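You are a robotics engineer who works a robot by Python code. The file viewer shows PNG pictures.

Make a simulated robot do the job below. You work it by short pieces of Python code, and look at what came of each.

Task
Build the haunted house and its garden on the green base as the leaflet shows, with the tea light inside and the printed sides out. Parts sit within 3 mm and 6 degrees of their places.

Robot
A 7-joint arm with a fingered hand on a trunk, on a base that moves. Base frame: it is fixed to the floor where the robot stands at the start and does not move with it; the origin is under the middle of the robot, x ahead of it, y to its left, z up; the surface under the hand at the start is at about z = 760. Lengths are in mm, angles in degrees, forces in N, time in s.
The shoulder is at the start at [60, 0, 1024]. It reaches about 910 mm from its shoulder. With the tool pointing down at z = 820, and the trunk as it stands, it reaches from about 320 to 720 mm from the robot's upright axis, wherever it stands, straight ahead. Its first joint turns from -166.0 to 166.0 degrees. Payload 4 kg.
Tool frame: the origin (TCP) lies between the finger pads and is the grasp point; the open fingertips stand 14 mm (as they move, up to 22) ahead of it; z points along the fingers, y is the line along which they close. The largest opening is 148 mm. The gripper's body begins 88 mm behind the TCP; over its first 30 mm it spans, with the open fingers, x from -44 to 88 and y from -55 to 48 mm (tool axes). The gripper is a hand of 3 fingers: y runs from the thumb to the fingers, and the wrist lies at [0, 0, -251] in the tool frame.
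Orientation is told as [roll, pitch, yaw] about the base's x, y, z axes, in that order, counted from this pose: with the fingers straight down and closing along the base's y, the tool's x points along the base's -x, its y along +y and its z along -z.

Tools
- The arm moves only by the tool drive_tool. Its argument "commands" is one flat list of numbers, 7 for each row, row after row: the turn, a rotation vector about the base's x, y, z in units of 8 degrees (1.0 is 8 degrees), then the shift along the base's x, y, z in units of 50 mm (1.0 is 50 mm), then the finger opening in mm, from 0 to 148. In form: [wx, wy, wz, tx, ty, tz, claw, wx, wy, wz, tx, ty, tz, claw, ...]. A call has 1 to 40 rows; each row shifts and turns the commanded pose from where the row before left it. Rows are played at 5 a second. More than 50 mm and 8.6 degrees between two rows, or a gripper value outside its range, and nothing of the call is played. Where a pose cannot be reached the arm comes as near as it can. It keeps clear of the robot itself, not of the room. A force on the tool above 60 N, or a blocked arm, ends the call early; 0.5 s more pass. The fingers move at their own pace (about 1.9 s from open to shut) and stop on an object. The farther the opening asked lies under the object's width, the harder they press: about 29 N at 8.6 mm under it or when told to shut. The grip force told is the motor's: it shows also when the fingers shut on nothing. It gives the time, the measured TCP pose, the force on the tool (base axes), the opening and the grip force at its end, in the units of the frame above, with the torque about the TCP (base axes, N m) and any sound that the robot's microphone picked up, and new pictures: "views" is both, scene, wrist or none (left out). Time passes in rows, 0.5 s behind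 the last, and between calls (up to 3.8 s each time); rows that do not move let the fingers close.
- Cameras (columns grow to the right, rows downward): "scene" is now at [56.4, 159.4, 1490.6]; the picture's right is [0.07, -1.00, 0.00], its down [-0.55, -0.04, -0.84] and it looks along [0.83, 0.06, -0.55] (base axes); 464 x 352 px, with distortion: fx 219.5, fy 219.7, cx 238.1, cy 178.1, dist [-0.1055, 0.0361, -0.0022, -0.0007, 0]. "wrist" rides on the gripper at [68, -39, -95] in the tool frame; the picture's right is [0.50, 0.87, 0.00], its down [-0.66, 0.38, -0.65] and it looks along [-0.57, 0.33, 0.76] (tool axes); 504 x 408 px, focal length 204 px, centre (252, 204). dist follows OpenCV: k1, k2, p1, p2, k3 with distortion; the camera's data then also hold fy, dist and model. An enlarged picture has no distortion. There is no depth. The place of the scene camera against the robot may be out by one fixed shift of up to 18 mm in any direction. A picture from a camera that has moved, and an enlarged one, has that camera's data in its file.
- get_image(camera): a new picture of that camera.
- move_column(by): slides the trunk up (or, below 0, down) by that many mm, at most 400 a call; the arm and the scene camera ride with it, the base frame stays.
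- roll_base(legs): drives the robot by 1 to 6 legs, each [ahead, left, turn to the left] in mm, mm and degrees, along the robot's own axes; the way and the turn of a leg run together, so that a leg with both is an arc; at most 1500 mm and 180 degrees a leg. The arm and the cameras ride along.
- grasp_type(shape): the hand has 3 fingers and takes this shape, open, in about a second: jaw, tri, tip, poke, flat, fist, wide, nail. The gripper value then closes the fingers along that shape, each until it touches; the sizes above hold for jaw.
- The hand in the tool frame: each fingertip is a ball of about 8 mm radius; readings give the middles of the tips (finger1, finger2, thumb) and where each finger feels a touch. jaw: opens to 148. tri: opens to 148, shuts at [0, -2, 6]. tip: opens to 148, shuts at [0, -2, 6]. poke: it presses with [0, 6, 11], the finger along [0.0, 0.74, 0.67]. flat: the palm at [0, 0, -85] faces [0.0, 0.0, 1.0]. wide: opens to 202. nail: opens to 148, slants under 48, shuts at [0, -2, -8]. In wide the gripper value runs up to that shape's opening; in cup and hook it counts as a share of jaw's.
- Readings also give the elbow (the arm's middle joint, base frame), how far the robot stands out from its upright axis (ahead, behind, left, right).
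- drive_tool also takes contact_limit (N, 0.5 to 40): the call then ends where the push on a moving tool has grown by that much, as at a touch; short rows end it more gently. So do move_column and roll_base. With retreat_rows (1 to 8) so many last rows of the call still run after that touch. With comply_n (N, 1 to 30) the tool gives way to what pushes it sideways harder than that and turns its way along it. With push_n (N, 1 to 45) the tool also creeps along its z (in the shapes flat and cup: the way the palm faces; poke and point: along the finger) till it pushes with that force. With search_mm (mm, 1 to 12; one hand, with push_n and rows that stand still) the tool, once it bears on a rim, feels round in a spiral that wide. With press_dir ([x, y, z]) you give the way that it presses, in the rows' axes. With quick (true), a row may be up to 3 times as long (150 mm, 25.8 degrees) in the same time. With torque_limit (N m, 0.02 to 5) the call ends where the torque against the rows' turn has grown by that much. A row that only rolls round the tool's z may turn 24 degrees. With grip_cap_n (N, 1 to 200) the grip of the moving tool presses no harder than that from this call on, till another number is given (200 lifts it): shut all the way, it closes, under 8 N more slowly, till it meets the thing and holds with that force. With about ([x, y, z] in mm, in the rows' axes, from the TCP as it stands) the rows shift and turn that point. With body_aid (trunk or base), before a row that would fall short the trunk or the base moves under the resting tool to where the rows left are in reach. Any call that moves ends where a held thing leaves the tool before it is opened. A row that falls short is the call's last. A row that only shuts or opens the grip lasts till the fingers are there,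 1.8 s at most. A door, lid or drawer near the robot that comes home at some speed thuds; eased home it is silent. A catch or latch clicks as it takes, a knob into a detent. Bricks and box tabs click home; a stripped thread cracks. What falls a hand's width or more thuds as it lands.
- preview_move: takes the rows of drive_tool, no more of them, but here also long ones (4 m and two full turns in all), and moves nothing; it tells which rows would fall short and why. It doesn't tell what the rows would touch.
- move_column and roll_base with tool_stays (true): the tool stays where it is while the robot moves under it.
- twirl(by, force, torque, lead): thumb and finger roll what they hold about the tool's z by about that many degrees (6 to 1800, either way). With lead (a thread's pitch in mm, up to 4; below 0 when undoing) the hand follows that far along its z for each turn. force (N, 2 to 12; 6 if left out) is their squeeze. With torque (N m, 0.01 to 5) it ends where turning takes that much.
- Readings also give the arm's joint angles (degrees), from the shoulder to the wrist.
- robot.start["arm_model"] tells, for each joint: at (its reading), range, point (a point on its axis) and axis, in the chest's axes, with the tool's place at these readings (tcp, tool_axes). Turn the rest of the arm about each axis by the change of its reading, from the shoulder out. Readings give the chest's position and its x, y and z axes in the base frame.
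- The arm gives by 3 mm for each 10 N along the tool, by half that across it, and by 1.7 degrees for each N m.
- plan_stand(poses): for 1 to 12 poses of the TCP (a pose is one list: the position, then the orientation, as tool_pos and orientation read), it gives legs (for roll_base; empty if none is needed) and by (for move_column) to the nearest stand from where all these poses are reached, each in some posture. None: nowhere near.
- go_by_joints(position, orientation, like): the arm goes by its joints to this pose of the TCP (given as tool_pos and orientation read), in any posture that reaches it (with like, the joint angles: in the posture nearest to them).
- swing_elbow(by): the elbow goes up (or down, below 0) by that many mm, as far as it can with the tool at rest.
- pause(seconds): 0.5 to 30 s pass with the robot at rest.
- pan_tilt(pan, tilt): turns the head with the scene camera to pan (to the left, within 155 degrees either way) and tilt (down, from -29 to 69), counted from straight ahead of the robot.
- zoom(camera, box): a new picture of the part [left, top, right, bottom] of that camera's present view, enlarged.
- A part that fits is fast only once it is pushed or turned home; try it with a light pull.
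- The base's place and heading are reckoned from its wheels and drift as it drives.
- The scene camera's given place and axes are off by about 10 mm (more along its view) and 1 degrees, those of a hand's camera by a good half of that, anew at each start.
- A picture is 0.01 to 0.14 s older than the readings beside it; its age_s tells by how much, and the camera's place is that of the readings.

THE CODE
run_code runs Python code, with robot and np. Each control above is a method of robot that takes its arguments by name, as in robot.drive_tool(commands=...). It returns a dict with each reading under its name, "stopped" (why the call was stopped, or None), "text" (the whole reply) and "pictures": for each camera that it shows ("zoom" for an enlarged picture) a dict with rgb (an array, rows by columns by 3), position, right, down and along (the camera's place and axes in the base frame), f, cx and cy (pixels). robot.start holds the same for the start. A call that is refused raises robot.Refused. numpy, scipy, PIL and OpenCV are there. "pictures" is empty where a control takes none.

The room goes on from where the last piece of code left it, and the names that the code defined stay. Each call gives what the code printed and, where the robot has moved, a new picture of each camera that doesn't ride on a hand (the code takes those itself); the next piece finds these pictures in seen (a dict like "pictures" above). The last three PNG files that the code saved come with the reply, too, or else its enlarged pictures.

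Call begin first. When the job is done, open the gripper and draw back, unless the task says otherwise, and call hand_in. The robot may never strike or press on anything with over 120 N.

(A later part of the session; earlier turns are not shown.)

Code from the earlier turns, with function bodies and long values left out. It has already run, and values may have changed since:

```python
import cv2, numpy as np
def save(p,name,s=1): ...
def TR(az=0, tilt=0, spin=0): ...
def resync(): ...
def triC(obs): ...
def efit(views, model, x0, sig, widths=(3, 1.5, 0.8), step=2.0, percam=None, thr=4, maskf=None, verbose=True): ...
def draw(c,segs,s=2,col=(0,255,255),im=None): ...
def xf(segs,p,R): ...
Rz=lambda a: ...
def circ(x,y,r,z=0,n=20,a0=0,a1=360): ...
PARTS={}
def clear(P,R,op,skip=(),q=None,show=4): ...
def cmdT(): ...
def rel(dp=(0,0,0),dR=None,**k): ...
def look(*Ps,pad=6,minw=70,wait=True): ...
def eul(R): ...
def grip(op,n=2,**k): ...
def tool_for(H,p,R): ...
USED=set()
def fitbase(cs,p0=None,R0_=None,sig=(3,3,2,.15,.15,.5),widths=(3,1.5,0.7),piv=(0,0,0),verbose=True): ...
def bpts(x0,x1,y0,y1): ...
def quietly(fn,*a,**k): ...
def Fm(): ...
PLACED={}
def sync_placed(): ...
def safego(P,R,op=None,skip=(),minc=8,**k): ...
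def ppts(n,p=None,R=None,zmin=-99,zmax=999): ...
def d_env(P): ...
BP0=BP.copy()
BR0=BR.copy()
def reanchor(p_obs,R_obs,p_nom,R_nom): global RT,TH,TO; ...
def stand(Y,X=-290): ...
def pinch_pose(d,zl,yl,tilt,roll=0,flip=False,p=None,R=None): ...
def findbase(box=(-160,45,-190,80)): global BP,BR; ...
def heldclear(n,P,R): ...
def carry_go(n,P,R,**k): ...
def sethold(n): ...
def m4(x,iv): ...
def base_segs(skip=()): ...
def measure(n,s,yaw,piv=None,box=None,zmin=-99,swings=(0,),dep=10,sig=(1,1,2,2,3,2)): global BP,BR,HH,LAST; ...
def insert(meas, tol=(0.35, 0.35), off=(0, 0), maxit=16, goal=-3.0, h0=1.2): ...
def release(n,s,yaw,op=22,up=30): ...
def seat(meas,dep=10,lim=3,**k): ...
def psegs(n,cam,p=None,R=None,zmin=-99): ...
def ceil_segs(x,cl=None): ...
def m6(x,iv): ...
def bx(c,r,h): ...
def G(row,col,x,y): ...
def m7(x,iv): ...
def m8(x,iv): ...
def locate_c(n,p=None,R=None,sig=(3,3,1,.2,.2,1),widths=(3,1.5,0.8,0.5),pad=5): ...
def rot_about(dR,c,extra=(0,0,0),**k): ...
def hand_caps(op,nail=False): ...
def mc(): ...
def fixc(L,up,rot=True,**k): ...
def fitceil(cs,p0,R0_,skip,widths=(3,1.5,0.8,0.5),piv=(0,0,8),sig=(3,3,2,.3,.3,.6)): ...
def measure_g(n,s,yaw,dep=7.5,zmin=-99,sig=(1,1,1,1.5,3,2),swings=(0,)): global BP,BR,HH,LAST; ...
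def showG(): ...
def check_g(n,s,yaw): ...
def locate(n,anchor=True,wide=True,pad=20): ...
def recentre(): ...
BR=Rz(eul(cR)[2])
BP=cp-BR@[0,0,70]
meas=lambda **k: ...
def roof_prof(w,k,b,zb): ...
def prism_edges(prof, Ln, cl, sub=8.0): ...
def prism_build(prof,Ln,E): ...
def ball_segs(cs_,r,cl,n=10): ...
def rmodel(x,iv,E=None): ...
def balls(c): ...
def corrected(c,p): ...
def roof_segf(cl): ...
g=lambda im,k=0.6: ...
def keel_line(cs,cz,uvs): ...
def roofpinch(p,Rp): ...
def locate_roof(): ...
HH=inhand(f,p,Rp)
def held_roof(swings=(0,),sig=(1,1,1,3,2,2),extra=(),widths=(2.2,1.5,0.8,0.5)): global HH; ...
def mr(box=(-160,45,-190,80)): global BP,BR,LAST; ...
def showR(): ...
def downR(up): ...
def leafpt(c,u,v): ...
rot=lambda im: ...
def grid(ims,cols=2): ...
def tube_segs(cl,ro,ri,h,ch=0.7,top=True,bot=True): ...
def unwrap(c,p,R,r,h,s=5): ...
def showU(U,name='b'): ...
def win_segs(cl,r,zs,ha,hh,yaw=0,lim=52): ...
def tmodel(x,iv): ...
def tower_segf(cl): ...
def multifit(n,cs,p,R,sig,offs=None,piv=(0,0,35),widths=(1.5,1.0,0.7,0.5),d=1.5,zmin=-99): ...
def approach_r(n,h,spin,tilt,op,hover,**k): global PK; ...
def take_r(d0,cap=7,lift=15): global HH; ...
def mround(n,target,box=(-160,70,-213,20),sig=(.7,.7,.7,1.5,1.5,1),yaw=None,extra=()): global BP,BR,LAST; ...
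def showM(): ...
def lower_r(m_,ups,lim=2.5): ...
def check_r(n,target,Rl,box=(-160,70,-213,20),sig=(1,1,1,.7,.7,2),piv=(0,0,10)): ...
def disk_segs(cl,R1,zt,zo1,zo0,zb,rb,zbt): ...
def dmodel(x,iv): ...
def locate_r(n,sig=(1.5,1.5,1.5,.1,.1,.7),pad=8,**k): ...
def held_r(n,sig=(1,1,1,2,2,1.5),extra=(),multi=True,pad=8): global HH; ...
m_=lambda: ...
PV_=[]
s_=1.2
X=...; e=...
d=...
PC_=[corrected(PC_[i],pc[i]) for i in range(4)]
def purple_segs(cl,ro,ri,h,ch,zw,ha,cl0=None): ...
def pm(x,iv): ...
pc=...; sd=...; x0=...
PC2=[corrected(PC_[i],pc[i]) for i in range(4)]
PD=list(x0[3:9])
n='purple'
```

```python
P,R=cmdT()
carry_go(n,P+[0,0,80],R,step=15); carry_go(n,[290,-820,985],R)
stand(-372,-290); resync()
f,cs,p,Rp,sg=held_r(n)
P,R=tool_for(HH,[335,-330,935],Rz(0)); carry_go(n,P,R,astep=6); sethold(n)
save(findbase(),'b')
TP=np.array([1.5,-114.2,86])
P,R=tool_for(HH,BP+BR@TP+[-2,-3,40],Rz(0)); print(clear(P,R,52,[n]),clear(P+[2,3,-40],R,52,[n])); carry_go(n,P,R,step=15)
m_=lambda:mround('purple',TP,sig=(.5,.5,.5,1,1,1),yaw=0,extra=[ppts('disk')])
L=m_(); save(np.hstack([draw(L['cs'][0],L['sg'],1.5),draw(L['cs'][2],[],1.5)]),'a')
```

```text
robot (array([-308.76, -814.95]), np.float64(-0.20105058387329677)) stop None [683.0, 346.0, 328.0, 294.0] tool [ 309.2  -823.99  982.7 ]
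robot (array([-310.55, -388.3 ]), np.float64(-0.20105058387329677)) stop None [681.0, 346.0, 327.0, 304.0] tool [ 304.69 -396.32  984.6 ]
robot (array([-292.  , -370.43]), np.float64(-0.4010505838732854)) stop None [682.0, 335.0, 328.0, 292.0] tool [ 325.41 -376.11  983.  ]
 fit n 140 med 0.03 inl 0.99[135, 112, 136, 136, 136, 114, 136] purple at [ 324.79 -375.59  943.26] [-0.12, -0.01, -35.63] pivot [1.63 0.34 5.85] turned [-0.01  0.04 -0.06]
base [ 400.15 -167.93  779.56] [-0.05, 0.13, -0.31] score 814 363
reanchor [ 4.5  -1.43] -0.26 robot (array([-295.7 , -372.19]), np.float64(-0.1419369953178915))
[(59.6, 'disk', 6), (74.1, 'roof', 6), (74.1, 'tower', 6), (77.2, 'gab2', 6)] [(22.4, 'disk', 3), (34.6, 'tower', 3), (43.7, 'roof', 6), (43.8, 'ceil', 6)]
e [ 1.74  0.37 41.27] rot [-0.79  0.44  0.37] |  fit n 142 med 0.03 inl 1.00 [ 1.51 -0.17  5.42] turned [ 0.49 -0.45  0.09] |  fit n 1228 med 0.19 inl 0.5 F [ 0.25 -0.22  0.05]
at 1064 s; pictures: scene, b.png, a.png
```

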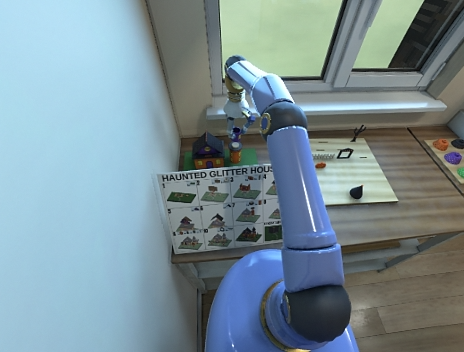

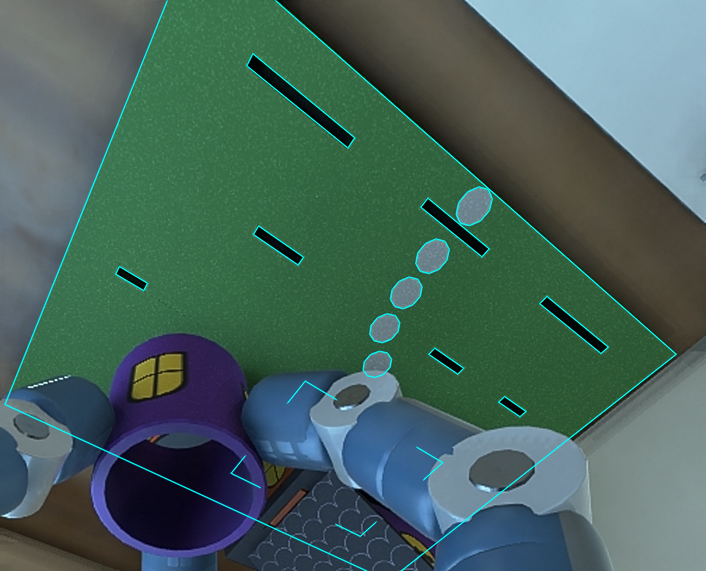

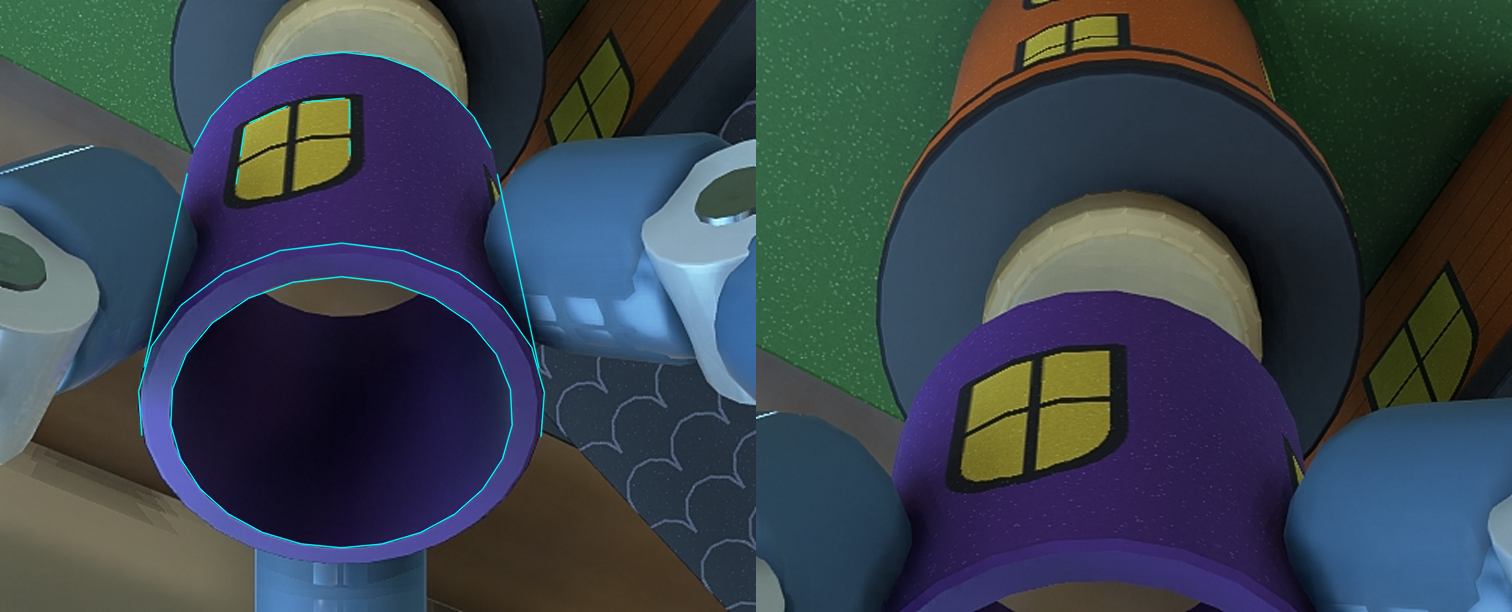

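```python
def fitbase_m(f,cs,piv):
    out=[]
    for off in [(0,0,0),(3,0,0),(-3,0,0),(0,3,0),(0,-3,0)]:
        try:
            (bp,bR),t1=quietly(fitbase,[f],BP+np.array(off,float),BR,widths=(3,2)); (bp,bR),t2=quietly(fitbase,[f]+list(cs),bp,bR,widths=(1.2,0.6),piv=piv)
        except ValueError: continue
        n_=int(t2.split()[2]); inl=float(t2.split()[6]); out.append((n_*inl,bp,bR,t2))
        if inl>0.86: break
    return max(out,key=lambda o:o[0])[1:]
def mround(n,target,box=(-160,70,-213,20),sig=(.7,.7,.7,1.5,1.5,1),yaw=None,extra=()):
    global BP,BR,LAST
    (f,cs,p,Rp,sg),txt=quietly(held_r,n,sig=sig,extra=[bpts(*box),*extra],multi=False)
    bp,bR,t2=fitbase_m(f,cs[1:2],(target[0],target[1],0))
    ps=bp+bR@target; e=(p-ps)@bR; ax=bR.T@Rp[:,2]; rv=np.degrees([-ax[1],ax[0],0]); yw=eul(bR.T@Rp)[2]
    if yaw is not None: rv[2]=(yw-yaw+45)%90-45
    print('e',e,'rot',rv,'|',txt[:28],txt.split('pivot')[1].strip(),'|',t2[:29],'F',Fm())
    BP=bp; BR=Rz(eul(bR)[2]); sync_placed(); LAST=dict(f=f,cs=cs,p=p,R=Rp,sg=sg,bp=bp,bR=bR,ps=ps,e=e,rv=rv); return LAST
def showD():
    L=LAST; c=L['cs'][2]; pd=L['bp']+L['bR']@[1.5,-114.2,70]; sg=xf(np.array(circ(0,0,29.1,15.5,24)+circ(0,0,16.4,16,24)),pd,L['bR'])
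    save(np.hstack([draw(L['cs'][1],xf(base_segs(USED),L['bp'],L['bR']),1.5),draw(c,np.vstack([sg,L['sg']]),1.5)]),'a')
L=m_(); showD()
```

```text
e [ 1.76  0.25 41.1 ] rot [-0.72  0.45  0.35] |  fit n 142 med 0.04 inl 1.00 [ 1.53 -0.17  5.4 ] turned [ 0.03 -0.02 -0.02] |  fit n 1204 med 0.19 inl 0.62 F [ 0.1   0.02 -0.18]
at 1064 s; pictures: scene, a.png
```

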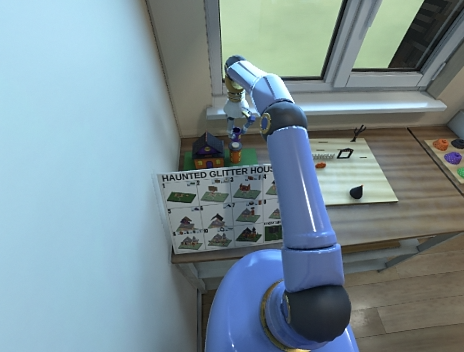

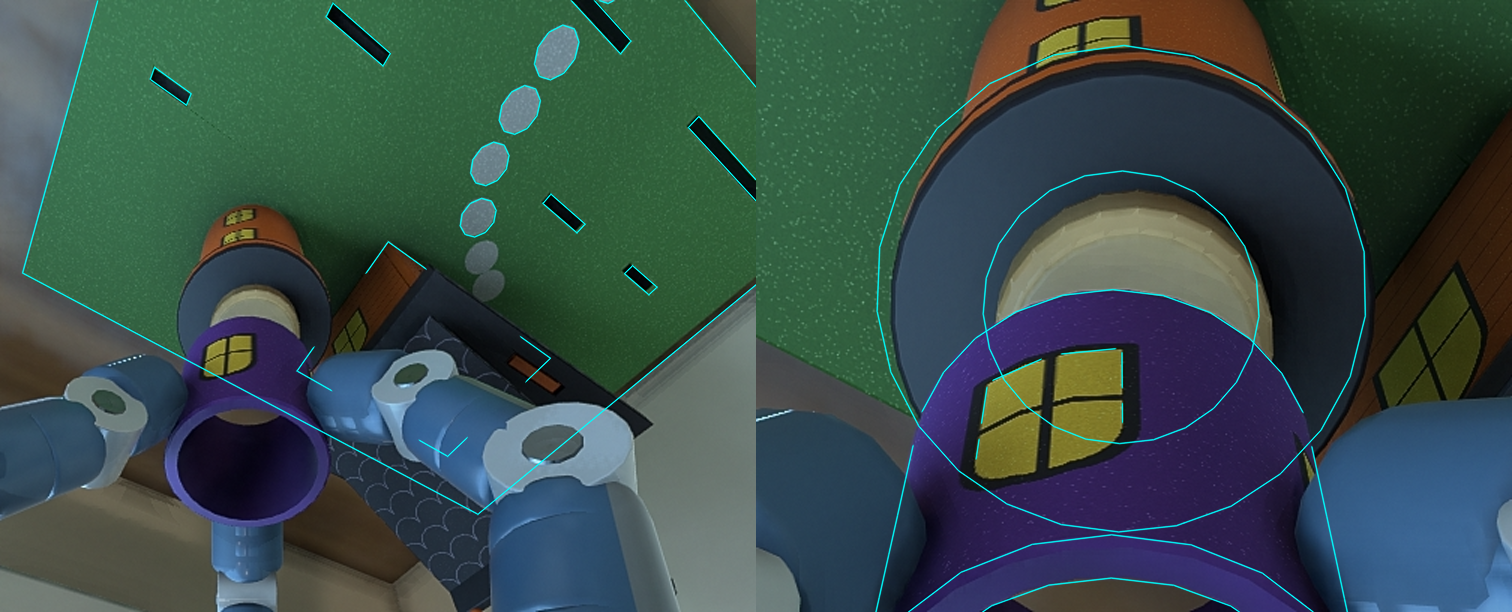

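```python
print(L['bp'],eul(L['bR']))
f,cs=L['f'],L['cs']
for off in [(0,0,0),(3,0,0),(-3,0,0),(0,3,0),(0,-3,0),(0,0,3),(0,0,-3)]:
    (bp,bR),t=quietly(fitbase,[cs[1]],BP0+np.array(off,float),BR0,widths=(3,2,1.2,0.6),piv=(0,-114,0)); print(off,bp,eul(bR),t[:30],(L['p']-bp-bR@TP).round(2))
```

```text
[ 396.09 -168.06  782.46] [1.25, -1.01, -0.26]
(0, 0, 0) [ 395.84 -167.68  779.45] [0.03, -0.17, -0.08]  fit n 556 med 0.08 inl 0.85 d [-0.31 -2.83 41.69]
(3, 0, 0) [ 400.3  -167.84  779.21] [0.15, -0.06, -0.11]  fit n 353 med 0.11 inl 0.58 d [-4.87 -2.49 42.17]
(-3, 0, 0) [ 392.49 -166.4   783.7 ] [-0.37, -0.4, 0.01]  fit n 336 med 0.11 inl 0.62 d [ 3.21 -4.71 36.65]
(0, 3, 0) [ 395.86 -163.21  779.54] [-0.02, -0.17, -0.08]  fit n 372 med 0.06 inl 0.84 d [-0.33 -7.38 41.5 ]
(0, -3, 0) [ 395.8  -167.66  779.02] [-0.12, -0.04, -0.06]  fit n 580 med 0.06 inl 0.92 d [-0.51 -3.07 41.83]
(0, 0, 3) [ 395.84 -167.68  779.46] [0.03, -0.18, -0.08]  fit n 556 med 0.08 inl 0.84 d [-0.3  -2.83 41.67]
(0, 0, -3) [ 395.8  -167.66  779.01] [-0.12, -0.03, -0.06]  fit n 580 med 0.06 inl 0.91 d [-0.52 -3.07 41.84]
at 1064 s; pictures: none, as the robot has not moved
```

```python
def fitbase_m(f,cs,piv):
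    out=[]; B0=np.array([BP[0],BP[1],779.6])
    for off in [(0,0,0),(2.5,0,0),(-2.5,0,0),(0,2.5,0),(0,-2.5,0),(5,0,0),(-5,0,0),(0,5,0),(0,-5,0)]:
        try:
            (bp,bR),t1=quietly(fitbase,cs,B0+np.array(off,float),BR,sig=(3,3,1.5,.02,.02,.3),widths=(3,2),piv=piv); (bp,bR),t2=quietly(fitbase,[f]+list(cs),bp,bR,widths=(1.2,0.6),piv=piv)
        except ValueError: continue
        n_=int(t2.split()[2]); inl=float(t2.split()[6]); out.append((n_*inl,bp,bR,t2))
        if len(out)>=5 and max(out,key=lambda o:o[0])[3].split()[6]>'0.84': break
    return max(out,key=lambda o:o[0])[1:]
BP=np.array([395.8,-167.66,779.3]); BR=Rz(-0.06); sync_placed()
L=m_(); fixc(L,17,step=6,contact_limit=2.5); L=m_(); showD(); print(eul(L['bR']))
```

```text
e [-0.41 -3.17 41.74] rot [ 0.63 -0.51  0.15] |  fit n 142 med 0.04 inl 1.00 [ 1.52 -0.18  5.41] turned [-0.02 -0.01 -0.01] |  fit n 1216 med 0.07 inl 0.92 F [-0.14 -0.14 -0.05]
e [ 0.13  0.19 16.91] rot [0.18 0.08 0.18] |  fit n 142 med 0.04 inl 0.99 [ 1.51 -0.17  5.41] turned [ 0.04  0.06 -0.01] |  fit n 1146 med 0.08 inl 0.88 F [-0.22 -0.4   0.  ]
[-0.15, -0.06, -0.05]
at 1067 s; pictures: scene, a.png
```

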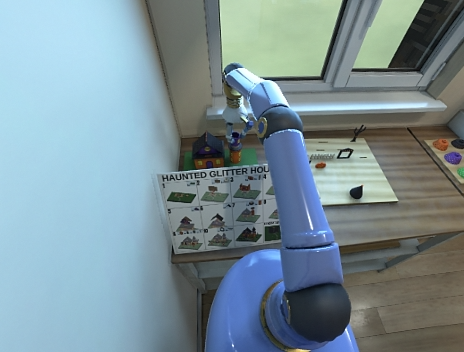

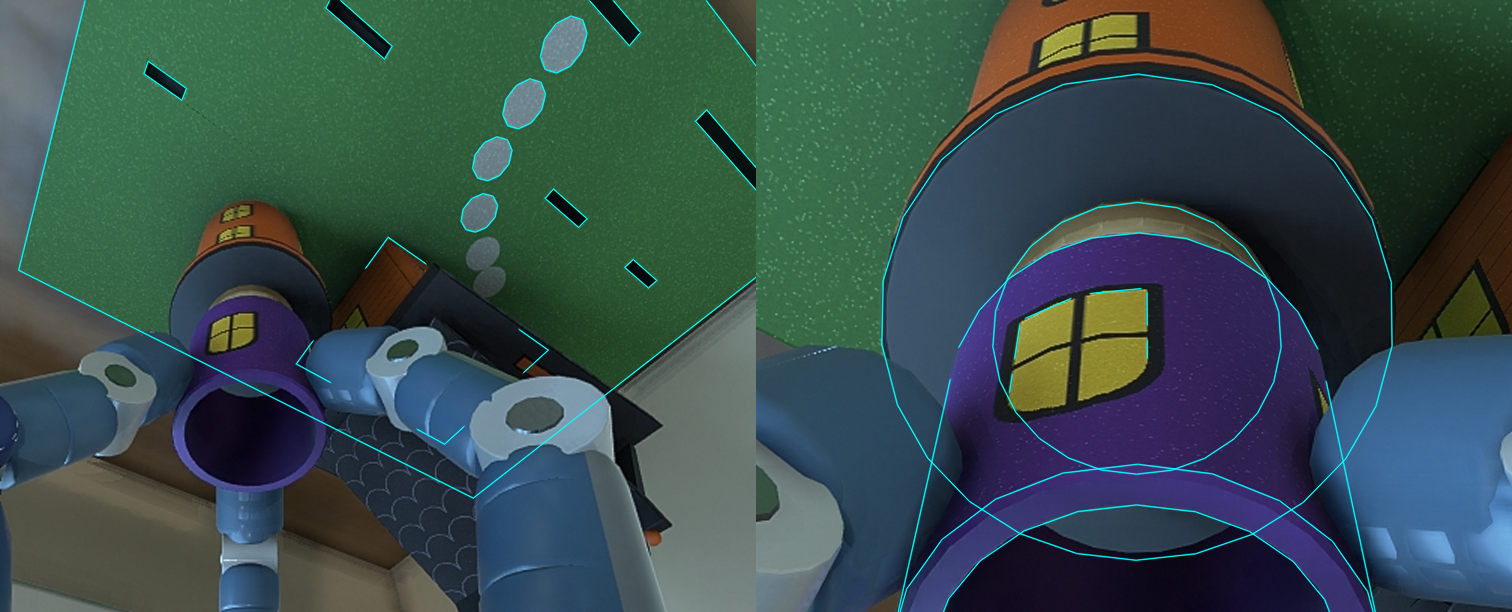

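```python
L=lower_r(m_,(10,6,2.5,-1.0)); showD()
```

```text
e [0.61 1.09 8.79] rot [-0.82  1.39 -0.22] |  fit n 143 med 0.04 inl 0.99 [ 1.36 -0.19  5.43] turned [-0.35  0.78 -0.48] |  fit n 1102 med 0.10 inl 0.86 F [-0.11 -0.16 -0.11]
e [0.07 0.18 6.41] rot [-0.56  1.73  1.07] |  fit n 143 med 0.03 inl 0.98 [ 1.68 -0.27  5.41] turned [0.22 0.43 1.3 ] |  fit n 1094 med 0.10 inl 0.87 F [ 0.2  -0.32 -0.27]
e [-0.2  -0.29  3.22] rot [-0.43  2.58 -0.19] |  fit n 143 med 0.03 inl 0.99 [ 1.36 -0.15  5.36] turned [ 0.03  0.89 -1.25] |  fit n 1145 med 0.09 inl 0.88 F [-0.07  0.09 -0.34]
t 1073.7 T-pos [ 396.22 -282.57  908.  ] F [-0.47 -0.16  1.8 ] Tq [-0.02, -0.03, -0.04] open 35.0 grip 6.3 stop stopped in row 4: the force on the tool changed by as much as was asked; the commanded pose now lies on the row's line, as far along as the tool got {'touch': [[16.8, 9.5, 4.6], [-15.8, 9.6, 6.0], [0.5, -19.2, 5.9]]}
e [-0.04 -0.05  2.49] rot [-0.51  0.8   0.5 ] |  fit n 142 med 0.03 inl 0.99 [ 1.75 -0.06  5.27] turned [-0.08 -1.72  0.68] |  fit n 1118 med 0.09 inl 0.89 F [0.16 0.22 1.1 ]
contact stopped in row 4: the force on the tool changed by as much as was asked; the commanded pose now lies on the row's line, as far along as the tool got
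at 1074 s; pictures: scene, a.png
```

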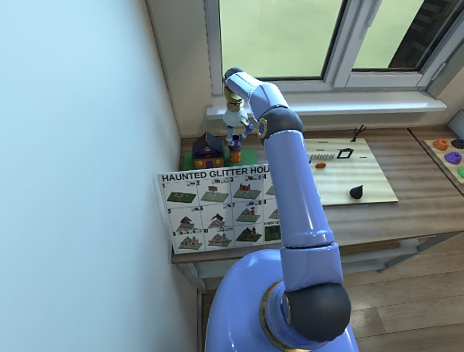

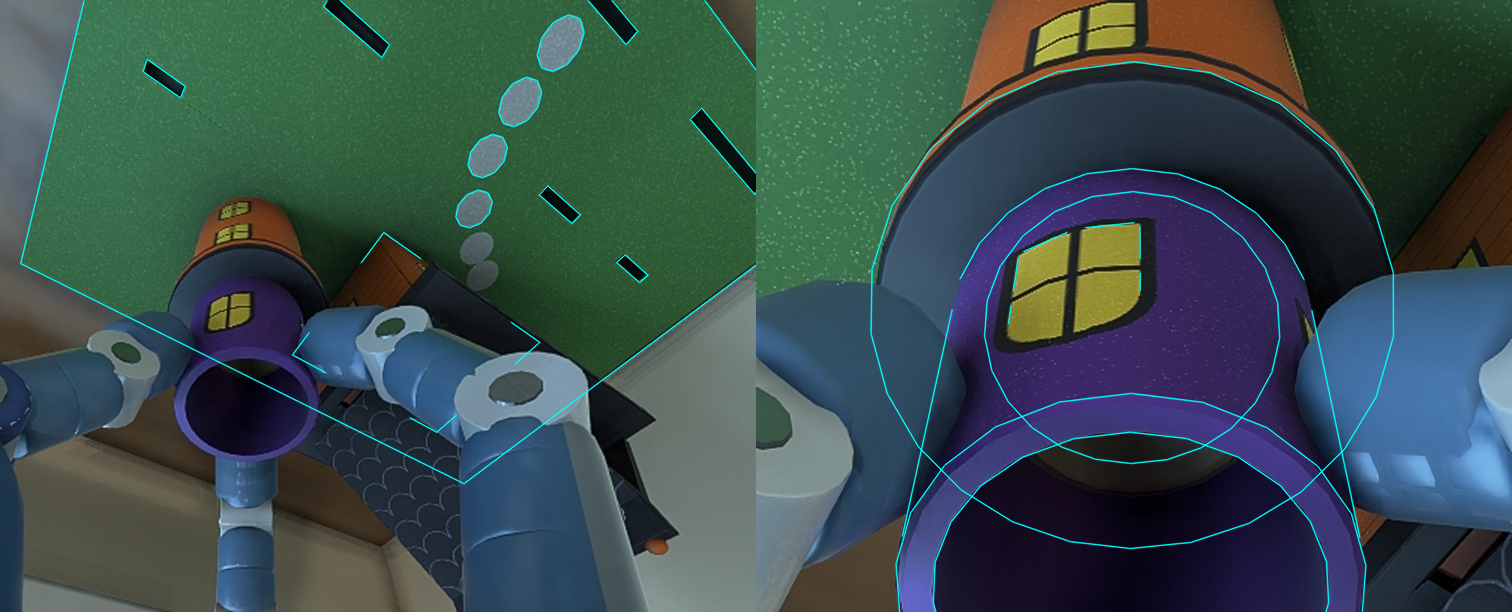

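```python
print(L['bp'],eul(L['bR']),L['p'],eul(L['R']))
r=rel([0,0,-3],step=0.5,contact_limit=3); L=m_(); print(L['bp'],eul(L['bR']),L['p']); showD()
```

```text
[ 394.45 -166.4   780.39] [0.48, -0.31, -0.25] [ 394.93 -281.39  867.93] [-0.02, 0.49, 0.26]
t 1075.6 T-pos [ 396.28 -282.38  907.7 ] F [-0.32  0.    1.8 ] Tq [-0.02, 0.02, 0.01] open 35.1 grip 6.9 stop stopped in row 5: the force on the tool changed by as much as was asked; the commanded pose now lies on the row's line, as far along as the tool got {'touch': [[17.1, 10.3, 5.6], [-16.1, 10.0, 6.2], [0.4, -20.0, 5.7]]}
e [0.06 0.15 2.41] rot [-0.54  0.47  0.68] |  fit n 141 med 0.04 inl 1.00 [1.9  0.03 5.12] turned [-0.05 -0.34  0.18] |  fit n 1084 med 0.09 inl 0.89 F [-0.26  0.18  1.73]
[ 394.43 -166.42  780.41] [0.48, -0.29, -0.25] [ 395.05 -281.21  867.87]
at 1076 s; pictures: scene, a.png
```

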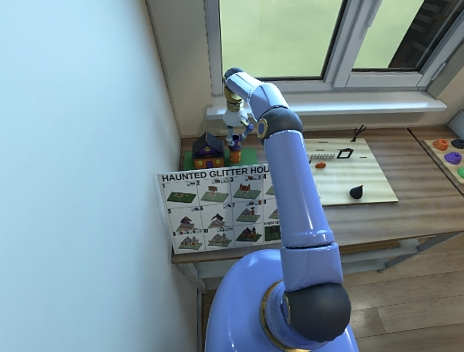

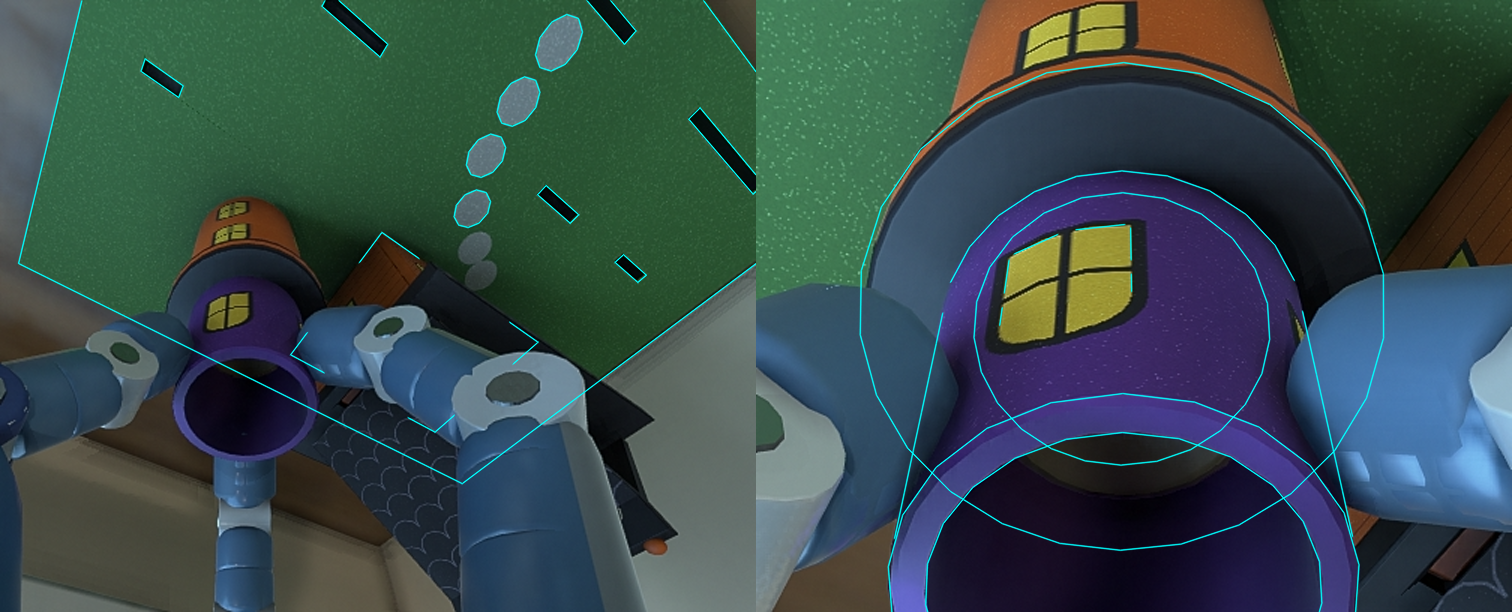

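```python
rel([0,0,0.5],quiet=True); grip(52,3); rel([0,0,28],step=5,contact_limit=3)
BP=BP0.copy(); BR=BR0.copy(); PLACED['purple']=(TP.copy(),np.eye(3)); sync_placed()
safego([350,-310,960],TR(0,5,-10),step=15,op=90)
safego([290,-330,880],TR(0,25,-15),step=15,astep=4)
f,cs=look(np.vstack([ppts('purple'),ppts('disk')]),np.vstack([ppts('purple'),ppts('tower')]),bpts(-160,70,-213,80),pad=8)
save(np.hstack([cs[0].im,cs[1].im]),'a',1.7); SV=(f,cs)
```

```text
t 1078.0 T-pos [ 396.53 -282.25  908.1 ] F [0.38 0.82 0.4 ] Tq [0.01, -0.0, -0.01] open 51.7 grip 0.1 stop None {}
t 1079.7 T-pos [ 396.72 -283.58  936.  ] F [-0.7   0.13 -0.2 ] Tq [-0.01, -0.02, -0.04] open 51.7 grip 0.0 stop None {}
NOT GOING [290, -330, 880] [('leaflet', (-18.0, 11)), ('purple', (13.7, 6)), ('disk', (68.5, 6))] 0.0 [ -3.73  33.98   1.99 113.93 -25.05   7.91 -45.59]
Traceback (most recent call last):
  File "code198", line 4, in <module>
    safego([290,-330,880],TR(0,25,-15),step=15,astep=4)
    ~~~~~~^^^^^^^^^^^^^^^^^^^^^^^^^^^^^^^^^^^^^^^^^^^^^
  File "code66", line 13, in safego
    if w[0][1][0]<minc or e>1: print('NOT GOING',P,w,e,q); raise RuntimeError('unsafe')
                                                           ^^^^^^^^^^^^^^^^^^^^^^^^^^^^
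RuntimeError: unsafe
at 1081 s; pictures: scene
```

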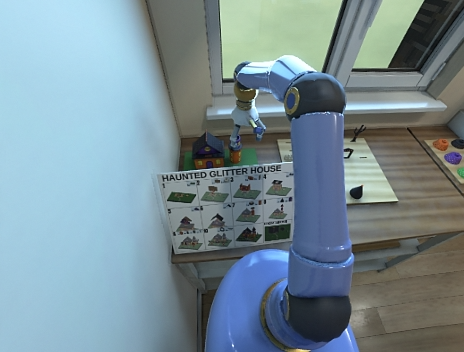

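```python
safego([360,-400,950],TR(70,10,40),step=20,astep=6)
safego([360,-410,845],TR(75,27,35),step=15,astep=4)
f,cs=look(np.vstack([ppts('purple'),ppts('disk')]),np.vstack([ppts('purple'),ppts('tower')]),pad=8)
save(np.hstack([cs[0].im,cs[1].im]),'a',1.7); SV=(f,cs); print(f.o)
```

```text
[ 317.78 -510.23  897.44]
at 1086 s; pictures: scene, a.png
```

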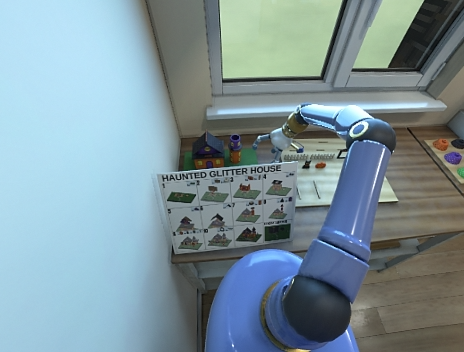

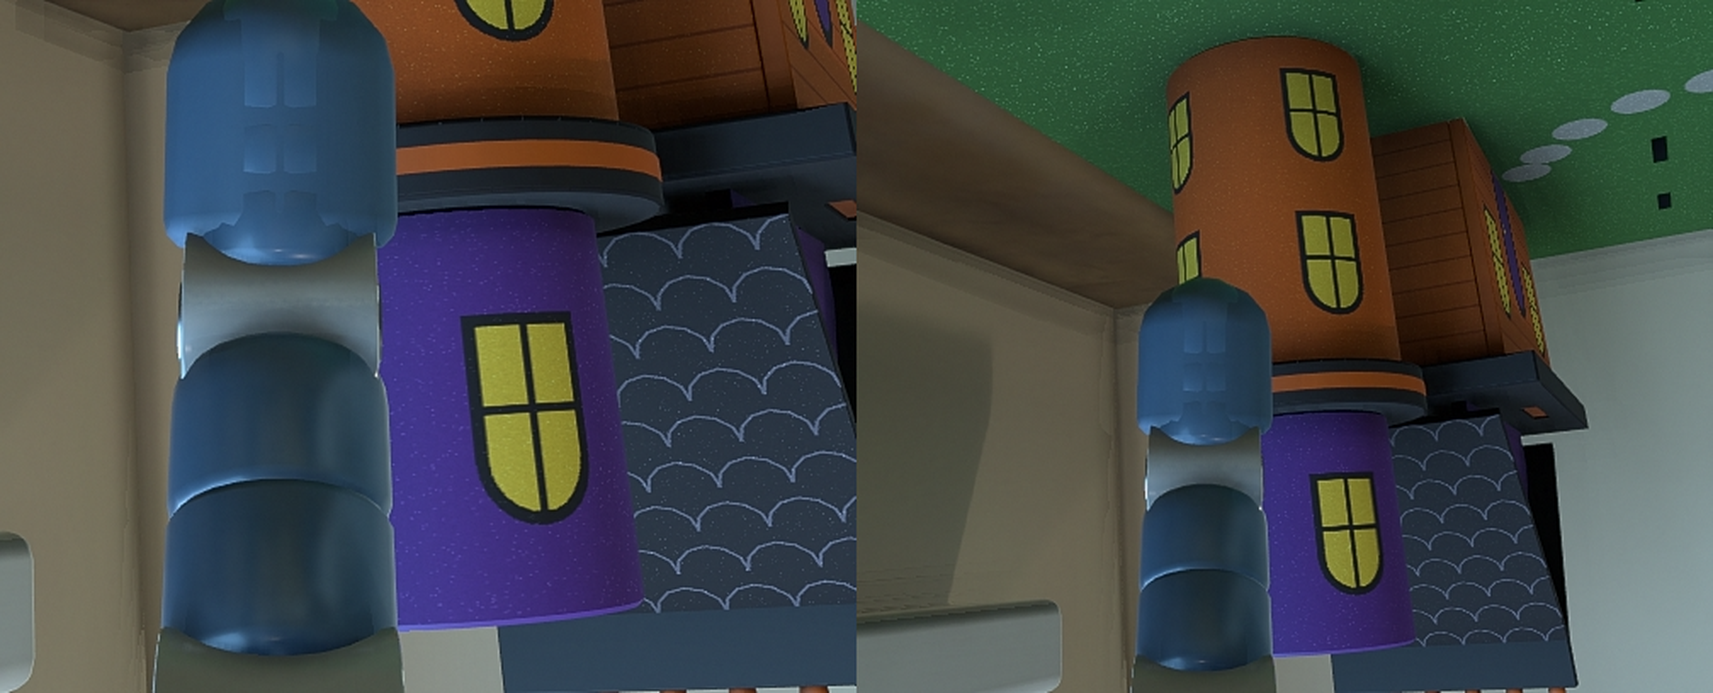

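```python
c=cs[1]
PARTS['tower']['keep']=lambda g:g[:,2].max()<70
p,Rp,sg,txt=multifit('tower',[c],PARTS['tower']['p'],PARTS['tower']['R'],(2,2,2,.2,.2,1),d=2.5); print(p,eul(Rp),txt); PARTS['tower'].pop('keep')
def zon(c,u,v,r,p):
    o=c.o-p; d=c.ray(u,v); A=d[:2]@d[:2]; B=o[:2]@d[:2]; C=o[:2]@o[:2]-r*r; t=(-B-np.sqrt(B*B-A*C))/A; return (o+t*d)[2].round(2)
c0=cs[0]
print('ring',[zon(c0,490/1.7,v/1.7,29.5,p) for v in (118,141,167,192)],'purple',[zon(c0,490/1.7,v/1.7,20,p) for v in (206,210,314,621,626)])
U=unwrap(c0,p+[0,0,70],np.eye(3),20,70,8)[:,880:1120]; U2=unwrap(c0,p+[0,0,70],np.eye(3),29.5,70,8)[:,880:1120]; U=np.hstack([U,U2])
for z in range(70,141,5): cv2.line(U,(0,(140-z)*8),(25,(140-z)*8),(0,255,255),1); cv2.line(U,(240,(140-z)*8),(265,(140-z)*8),(0,255,255),1); cv2.putText(U,str(z),(28,(140-z)*8+4),0,0.4,(0,255,255))
save(np.hstack([draw(c,sg,560/408)[:560],U[:560]]),'a',1.3)
```

```text
[ 395.37 -280.5   779.74] [-0.08, 0.02, 89.84]  fit n 143 med 0.04 inl 0.85[126, 23, 135, 135, 122, 121, 114]
ring [np.float64(78.31), np.float64(81.02), np.float64(84.06), np.float64(86.95)] purple [np.float64(87.2), np.float64(87.68), np.float64(99.8), np.float64(132.6), np.float64(133.1)]
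at 1086 s; pictures: a.png
```

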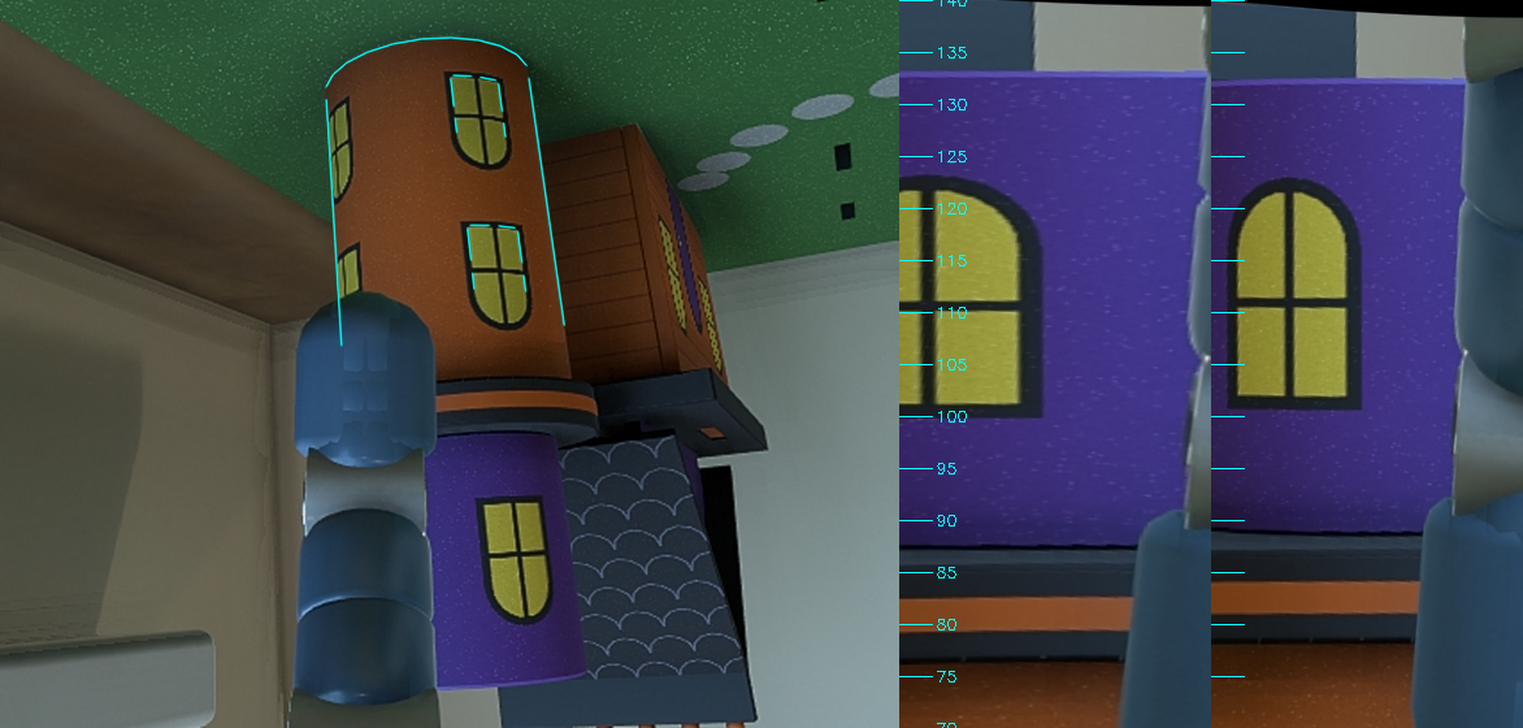

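```python
PLACED['purple']=(np.array([1.5,-114.2,87.1]),np.eye(3)); PLACED['disk']=(np.array([1.5,-114.2,71.2]),np.eye(3)); sync_placed()
s_=1.2
Xb,e=triC([(PV_[0][2],366/s_,364/s_),(PV_[1][2],(1127-605)/s_,384/s_),(PV_[2][2],408/s_,(923-490)/s_),(PV_[3][2],(724-605)/s_,(583-490)/s_)]); print(Xb,e)
def cone_segs(cl,R1,z0,z1,za,zb,rb,cl0=None):
    cl0=cl if cl0 is None else cl0
    a=np.degrees(np.arctan2(cl[1],cl[0])); D=np.hypot(cl[0],cl[1]); b=np.degrees(np.arccos(min(1,R1/D))); s=[]
    s+=circ(0,0,R1,z0,12,a-b+6,a+b-6)
    def proj_r(cl): return np.hypot(cl[0],cl[1])*(za-z1)/(cl[2]-za) if cl[2]>za else 1e9
    q=proj_r(cl)  # the apex's shadow on the plane z1 lies q behind the axis
    if proj_r(cl0)>R1*1.12:
        g=np.degrees(np.arccos(min(1,R1/q)))
        for sg_ in (-1,1):
            t=np.radians(a+180+sg_*g); u=np.array([R1*np.cos(t),R1*np.sin(t),z1]); ap=np.array([0,0,za])
            s+=[(u+(ap-u)*k/6,u+(ap-u)*(k+1)/6) for k in range(5)]
            s+=circ(0,0,R1,z1,3,a+sg_*(b+3),a+sg_*max(b+8,180-g-3))
    else: s+=circ(0,0,R1,z1,12,a+b+6,a+360-b-6)
    for sg_ in (-1,1):
        t=np.radians(a+sg_*b); u=np.array([np.cos(t),np.sin(t),0])*R1; s+=[(u+[0,0,z0+1],u+[0,0,z1-1])]
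    return np.vstack([np.array(s),ball_segs([np.array([0,0,zb])],rb,cl,12)])
CV_=[t[2] for t in PV_]
c00=np.array([Xb[0],Xb[1],775.3])
cm=lambda x,iv:xf(cone_segs(CV_[iv].o-x[:3],*x[3:9],cl0=CV_[iv].o-c00),x[:3],np.eye(3))
x0=np.r_[c00,25,8,18,Xb[2]-775.3,Xb[2]-775.3,4]
x0,sd,pc=efit([[c] for c in CV_],cm,x0,[2,2,.05,1,2,3,3,2,.5],widths=(3,2,1.2,0.7,0.5),percam=[.8,.8,.8,.1,.1,.2],step=1.5,thr=5); print(x0,sd); print(pc)
CC_=[corrected(CV_[i],pc[i]) for i in range(4)]
save(grid([draw(CC_[i],cm(x0,i),1.2) for i in range(4)]),'a')
```

```text
[ 170.83 -760.42  844.25] [1.15, 0.64, 0.86, 0.18]
fit n 498 med 0.03 inl 0.99
[ 170.84 -760.45  775.3    24.95    8.27   17.08   71.35   69.15    3.95] [0.39 0.35 0.05 0.11 0.78 0.77 0.58 0.57 0.03]
[[-0.91  0.4  -0.38  0.07  0.03 -0.  ]
 [ 0.48 -0.11 -0.68  0.02 -0.   -0.05]
 [ 0.3  -0.25  0.8   0.03 -0.02 -0.07]
 [ 0.09  0.08  0.07  0.   -0.03 -0.01]]
at 1086 s; pictures: a.png
```

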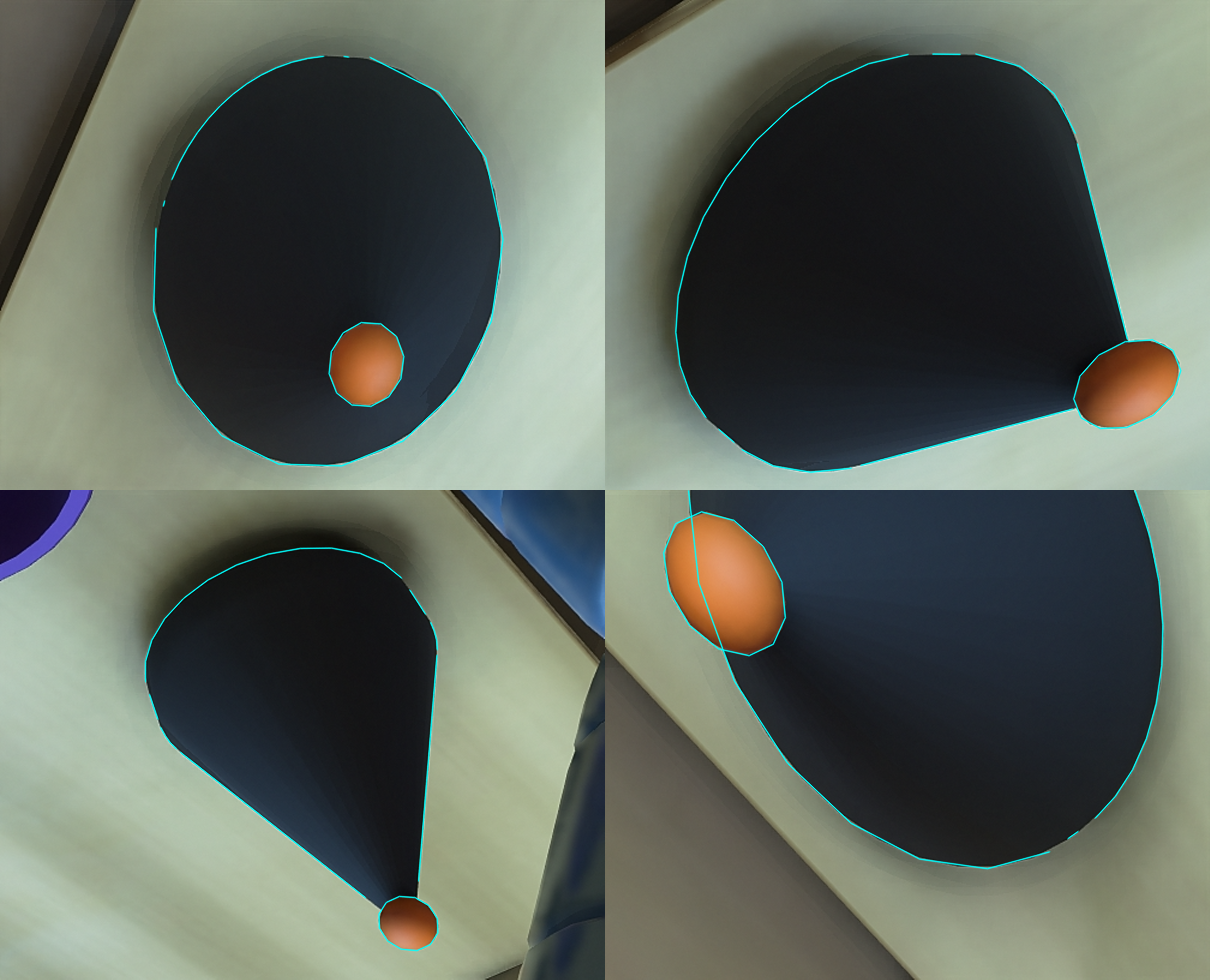

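```python
CD=[24.95,8.2,17.0,71.3,69.1,3.95]
PARTS['cone'].update(p=np.array([170.85,-760.45,775.3]),R=np.eye(3),segf=lambda cl:cone_segs(cl,*CD),sym=True,fk=dict(piv=(0,0,25),widths=(2,1.2,0.7,0.5),d=1.5))
n='cone'
safego([350,-420,960],TR(70,10,30),step=20,astep=5); safego([330,-400,985],TR(0,5,-50),step=25,op=62)
stand(-770,-320); resync()
safego([220,-765,900],TR(0,0,-30),step=25)
f,cs,p,Rp,sg=locate_r('cone',sig=(4,4,1.5,.1,.1,.01),widths=(6,3,1.2,0.6),d=5); d=PARTS['cone']; reanchor(p,d['R'],d['p'],d['R'])
save(draw(cs[0],sg,1.3),'b')
safego([171,-760,880],TR(0,0,-30),step=20)
approach_r('cone',12.7,-30,0,62,35,sig=(1.5,1.5,1.5,.1,.1,.01))
```

```text
robot (array([-306.23, -373.72]), np.float64(0.2580630046821)) stop None [693.0, 343.0, 328.0, 292.0] tool [ 314.64 -397.49  984.9 ]
robot (array([-314.08, -779.49]), np.float64(-0.1419369953178915)) stop None [693.0, 343.0, 327.0, 286.0] tool [ 309.15 -811.96  985.3 ]
robot (array([-318.49, -771.89]), np.float64(-0.041936995317897185)) stop None [693.0, 339.0, 328.0, 294.0] tool [ 303.51 -801.1   985.4 ]
cone [ 165.19 -765.24  776.52] [-0.02, -0.04, 0.0]  fit n 114 med 0.15 inl 0.75[91, 6, 91, 70, 92, 91, 91]
reanchor [-5.66 -4.79] -0.0 robot (array([-312.77, -767.23]), np.float64(-0.041936995317897185))
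cone [ 170.81 -759.07  776.33] [-0.02, 0.02, 0.0]  fit n 152 med 0.03 inl 1.00[151, 151, 151, 151, 73, 151, 151]
 servo [ -0.28   0.83 -34.12] [-0.03, 0.11, 0.39]
t 1101.5 T-pos [ 171.39 -759.91  794.3 ] F [-0.25 -0.44  0.4 ] Tq [0.02, -0.04, -0.02] open 62.5 grip 0.1 stop None {}
cone [ 169.74 -759.45  775.39] [-0.02, 0.02, -0.0]  fit n 139 med 0.01 inl 0.99[138, 138, 138, 138, 138, 138, 138]
 left [-1.28 -0.16  0.26]
 servo [-1.28 -0.16  0.26] [-0.05, 0.03, -0.13]
cone [ 170.39 -759.22  776.52] [-0.01, 0.03, -0.0]  fit n 140 med 0.02 inl 0.98[138, 138, 138, 138, 138, 138, 138]
 left [ 0.23 -0.38 -0.28]
at 1103 s; pictures: scene, b.png, a.png
```

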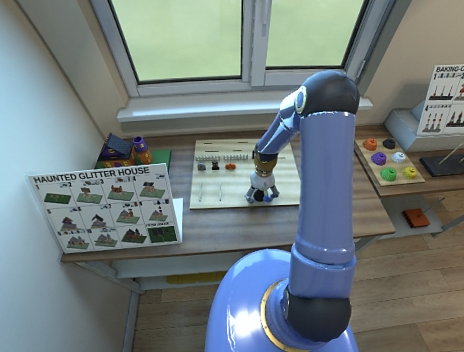

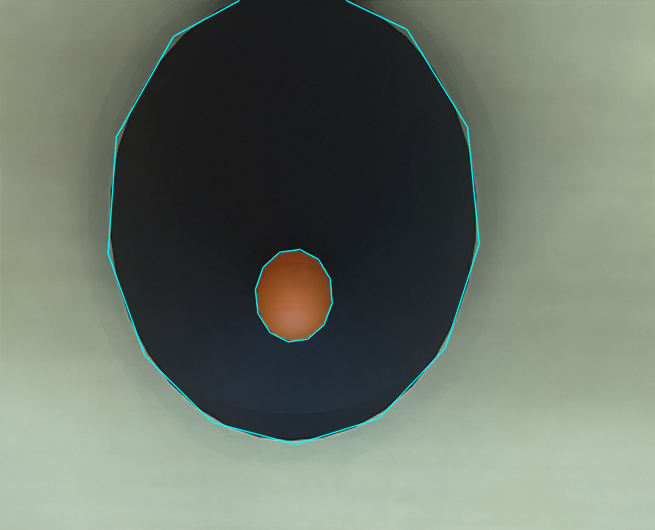

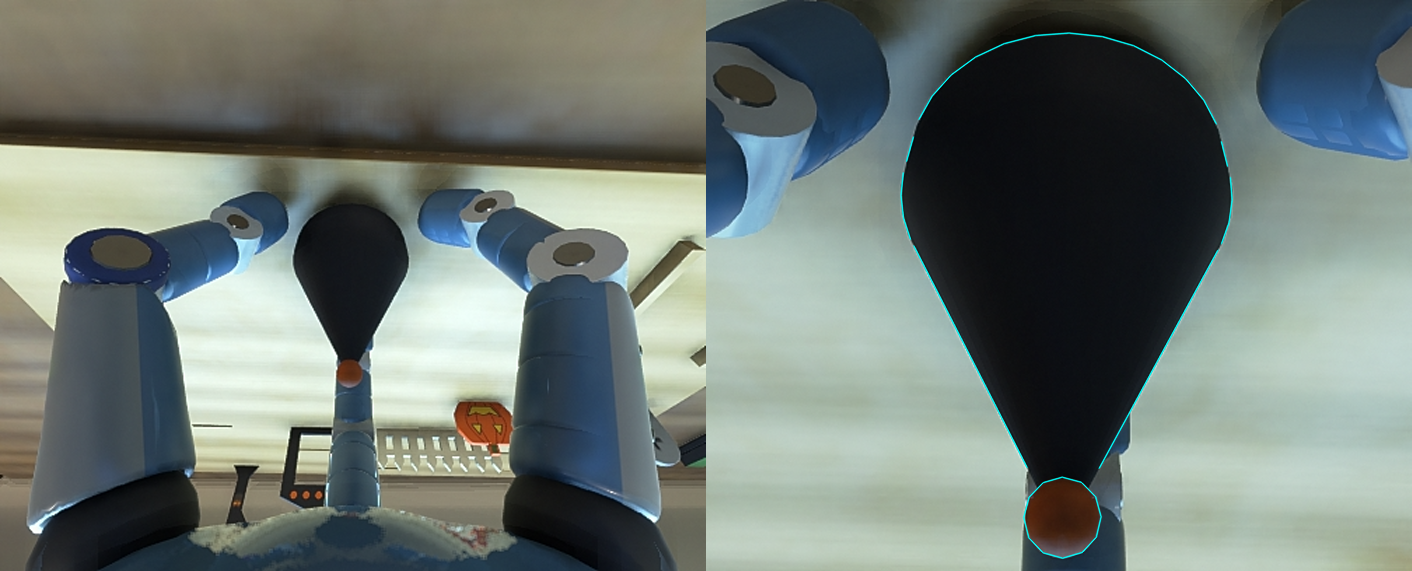

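```python
take_r(50)
```

```text
t 1104.4 T-pos [ 169.08 -760.19  794.2 ] F [0.19 0.25 0.  ] Tq [0.01, -0.0, 0.04] open 55.9 grip 0.2 stop None {}
t 1105.7 T-pos [ 169.08 -760.19  794.2 ] F [ 0.44  0.06 -0.5 ] Tq [-0.03, -0.02, 0.0] open 46.5 grip 7.0 stop None {'touch': [[22.7, 11.9, 6.3], [-21.2, 12.1, 5.7], [1.0, -25.1, 6.1]]}
[[26.0, 15.0, 7.2], [-26.3, 15.9, 5.9], [0.5, -30.4, 5.8]]
t 1107.4 T-pos [ 170.25 -760.48  809.7 ] F [-0.47 -0.16  0.1 ] Tq [0.02, 0.05, 0.0] open 46.5 grip 7.0 stop None {'touch': [[22.6, 11.9, 6.4], [-21.3, 11.9, 5.2], [1.2, -24.8, 6.0]]}
[[26.0, 15.0, 7.2], [-26.3, 15.9, 5.9], [0.5, -30.4, 5.8]]
 fit n 121 med 0.01 inl 0.99[118, 118, 118, 118, 118, 118, 118] cone at [ 168.38 -760.91  790.69] [-0.06, -0.38, -0.03] pivot [ 0.97 -0.5   6.26] turned [ 0.05 -0.29  0.  ]
at 1108 s; pictures: scene, a.png
```

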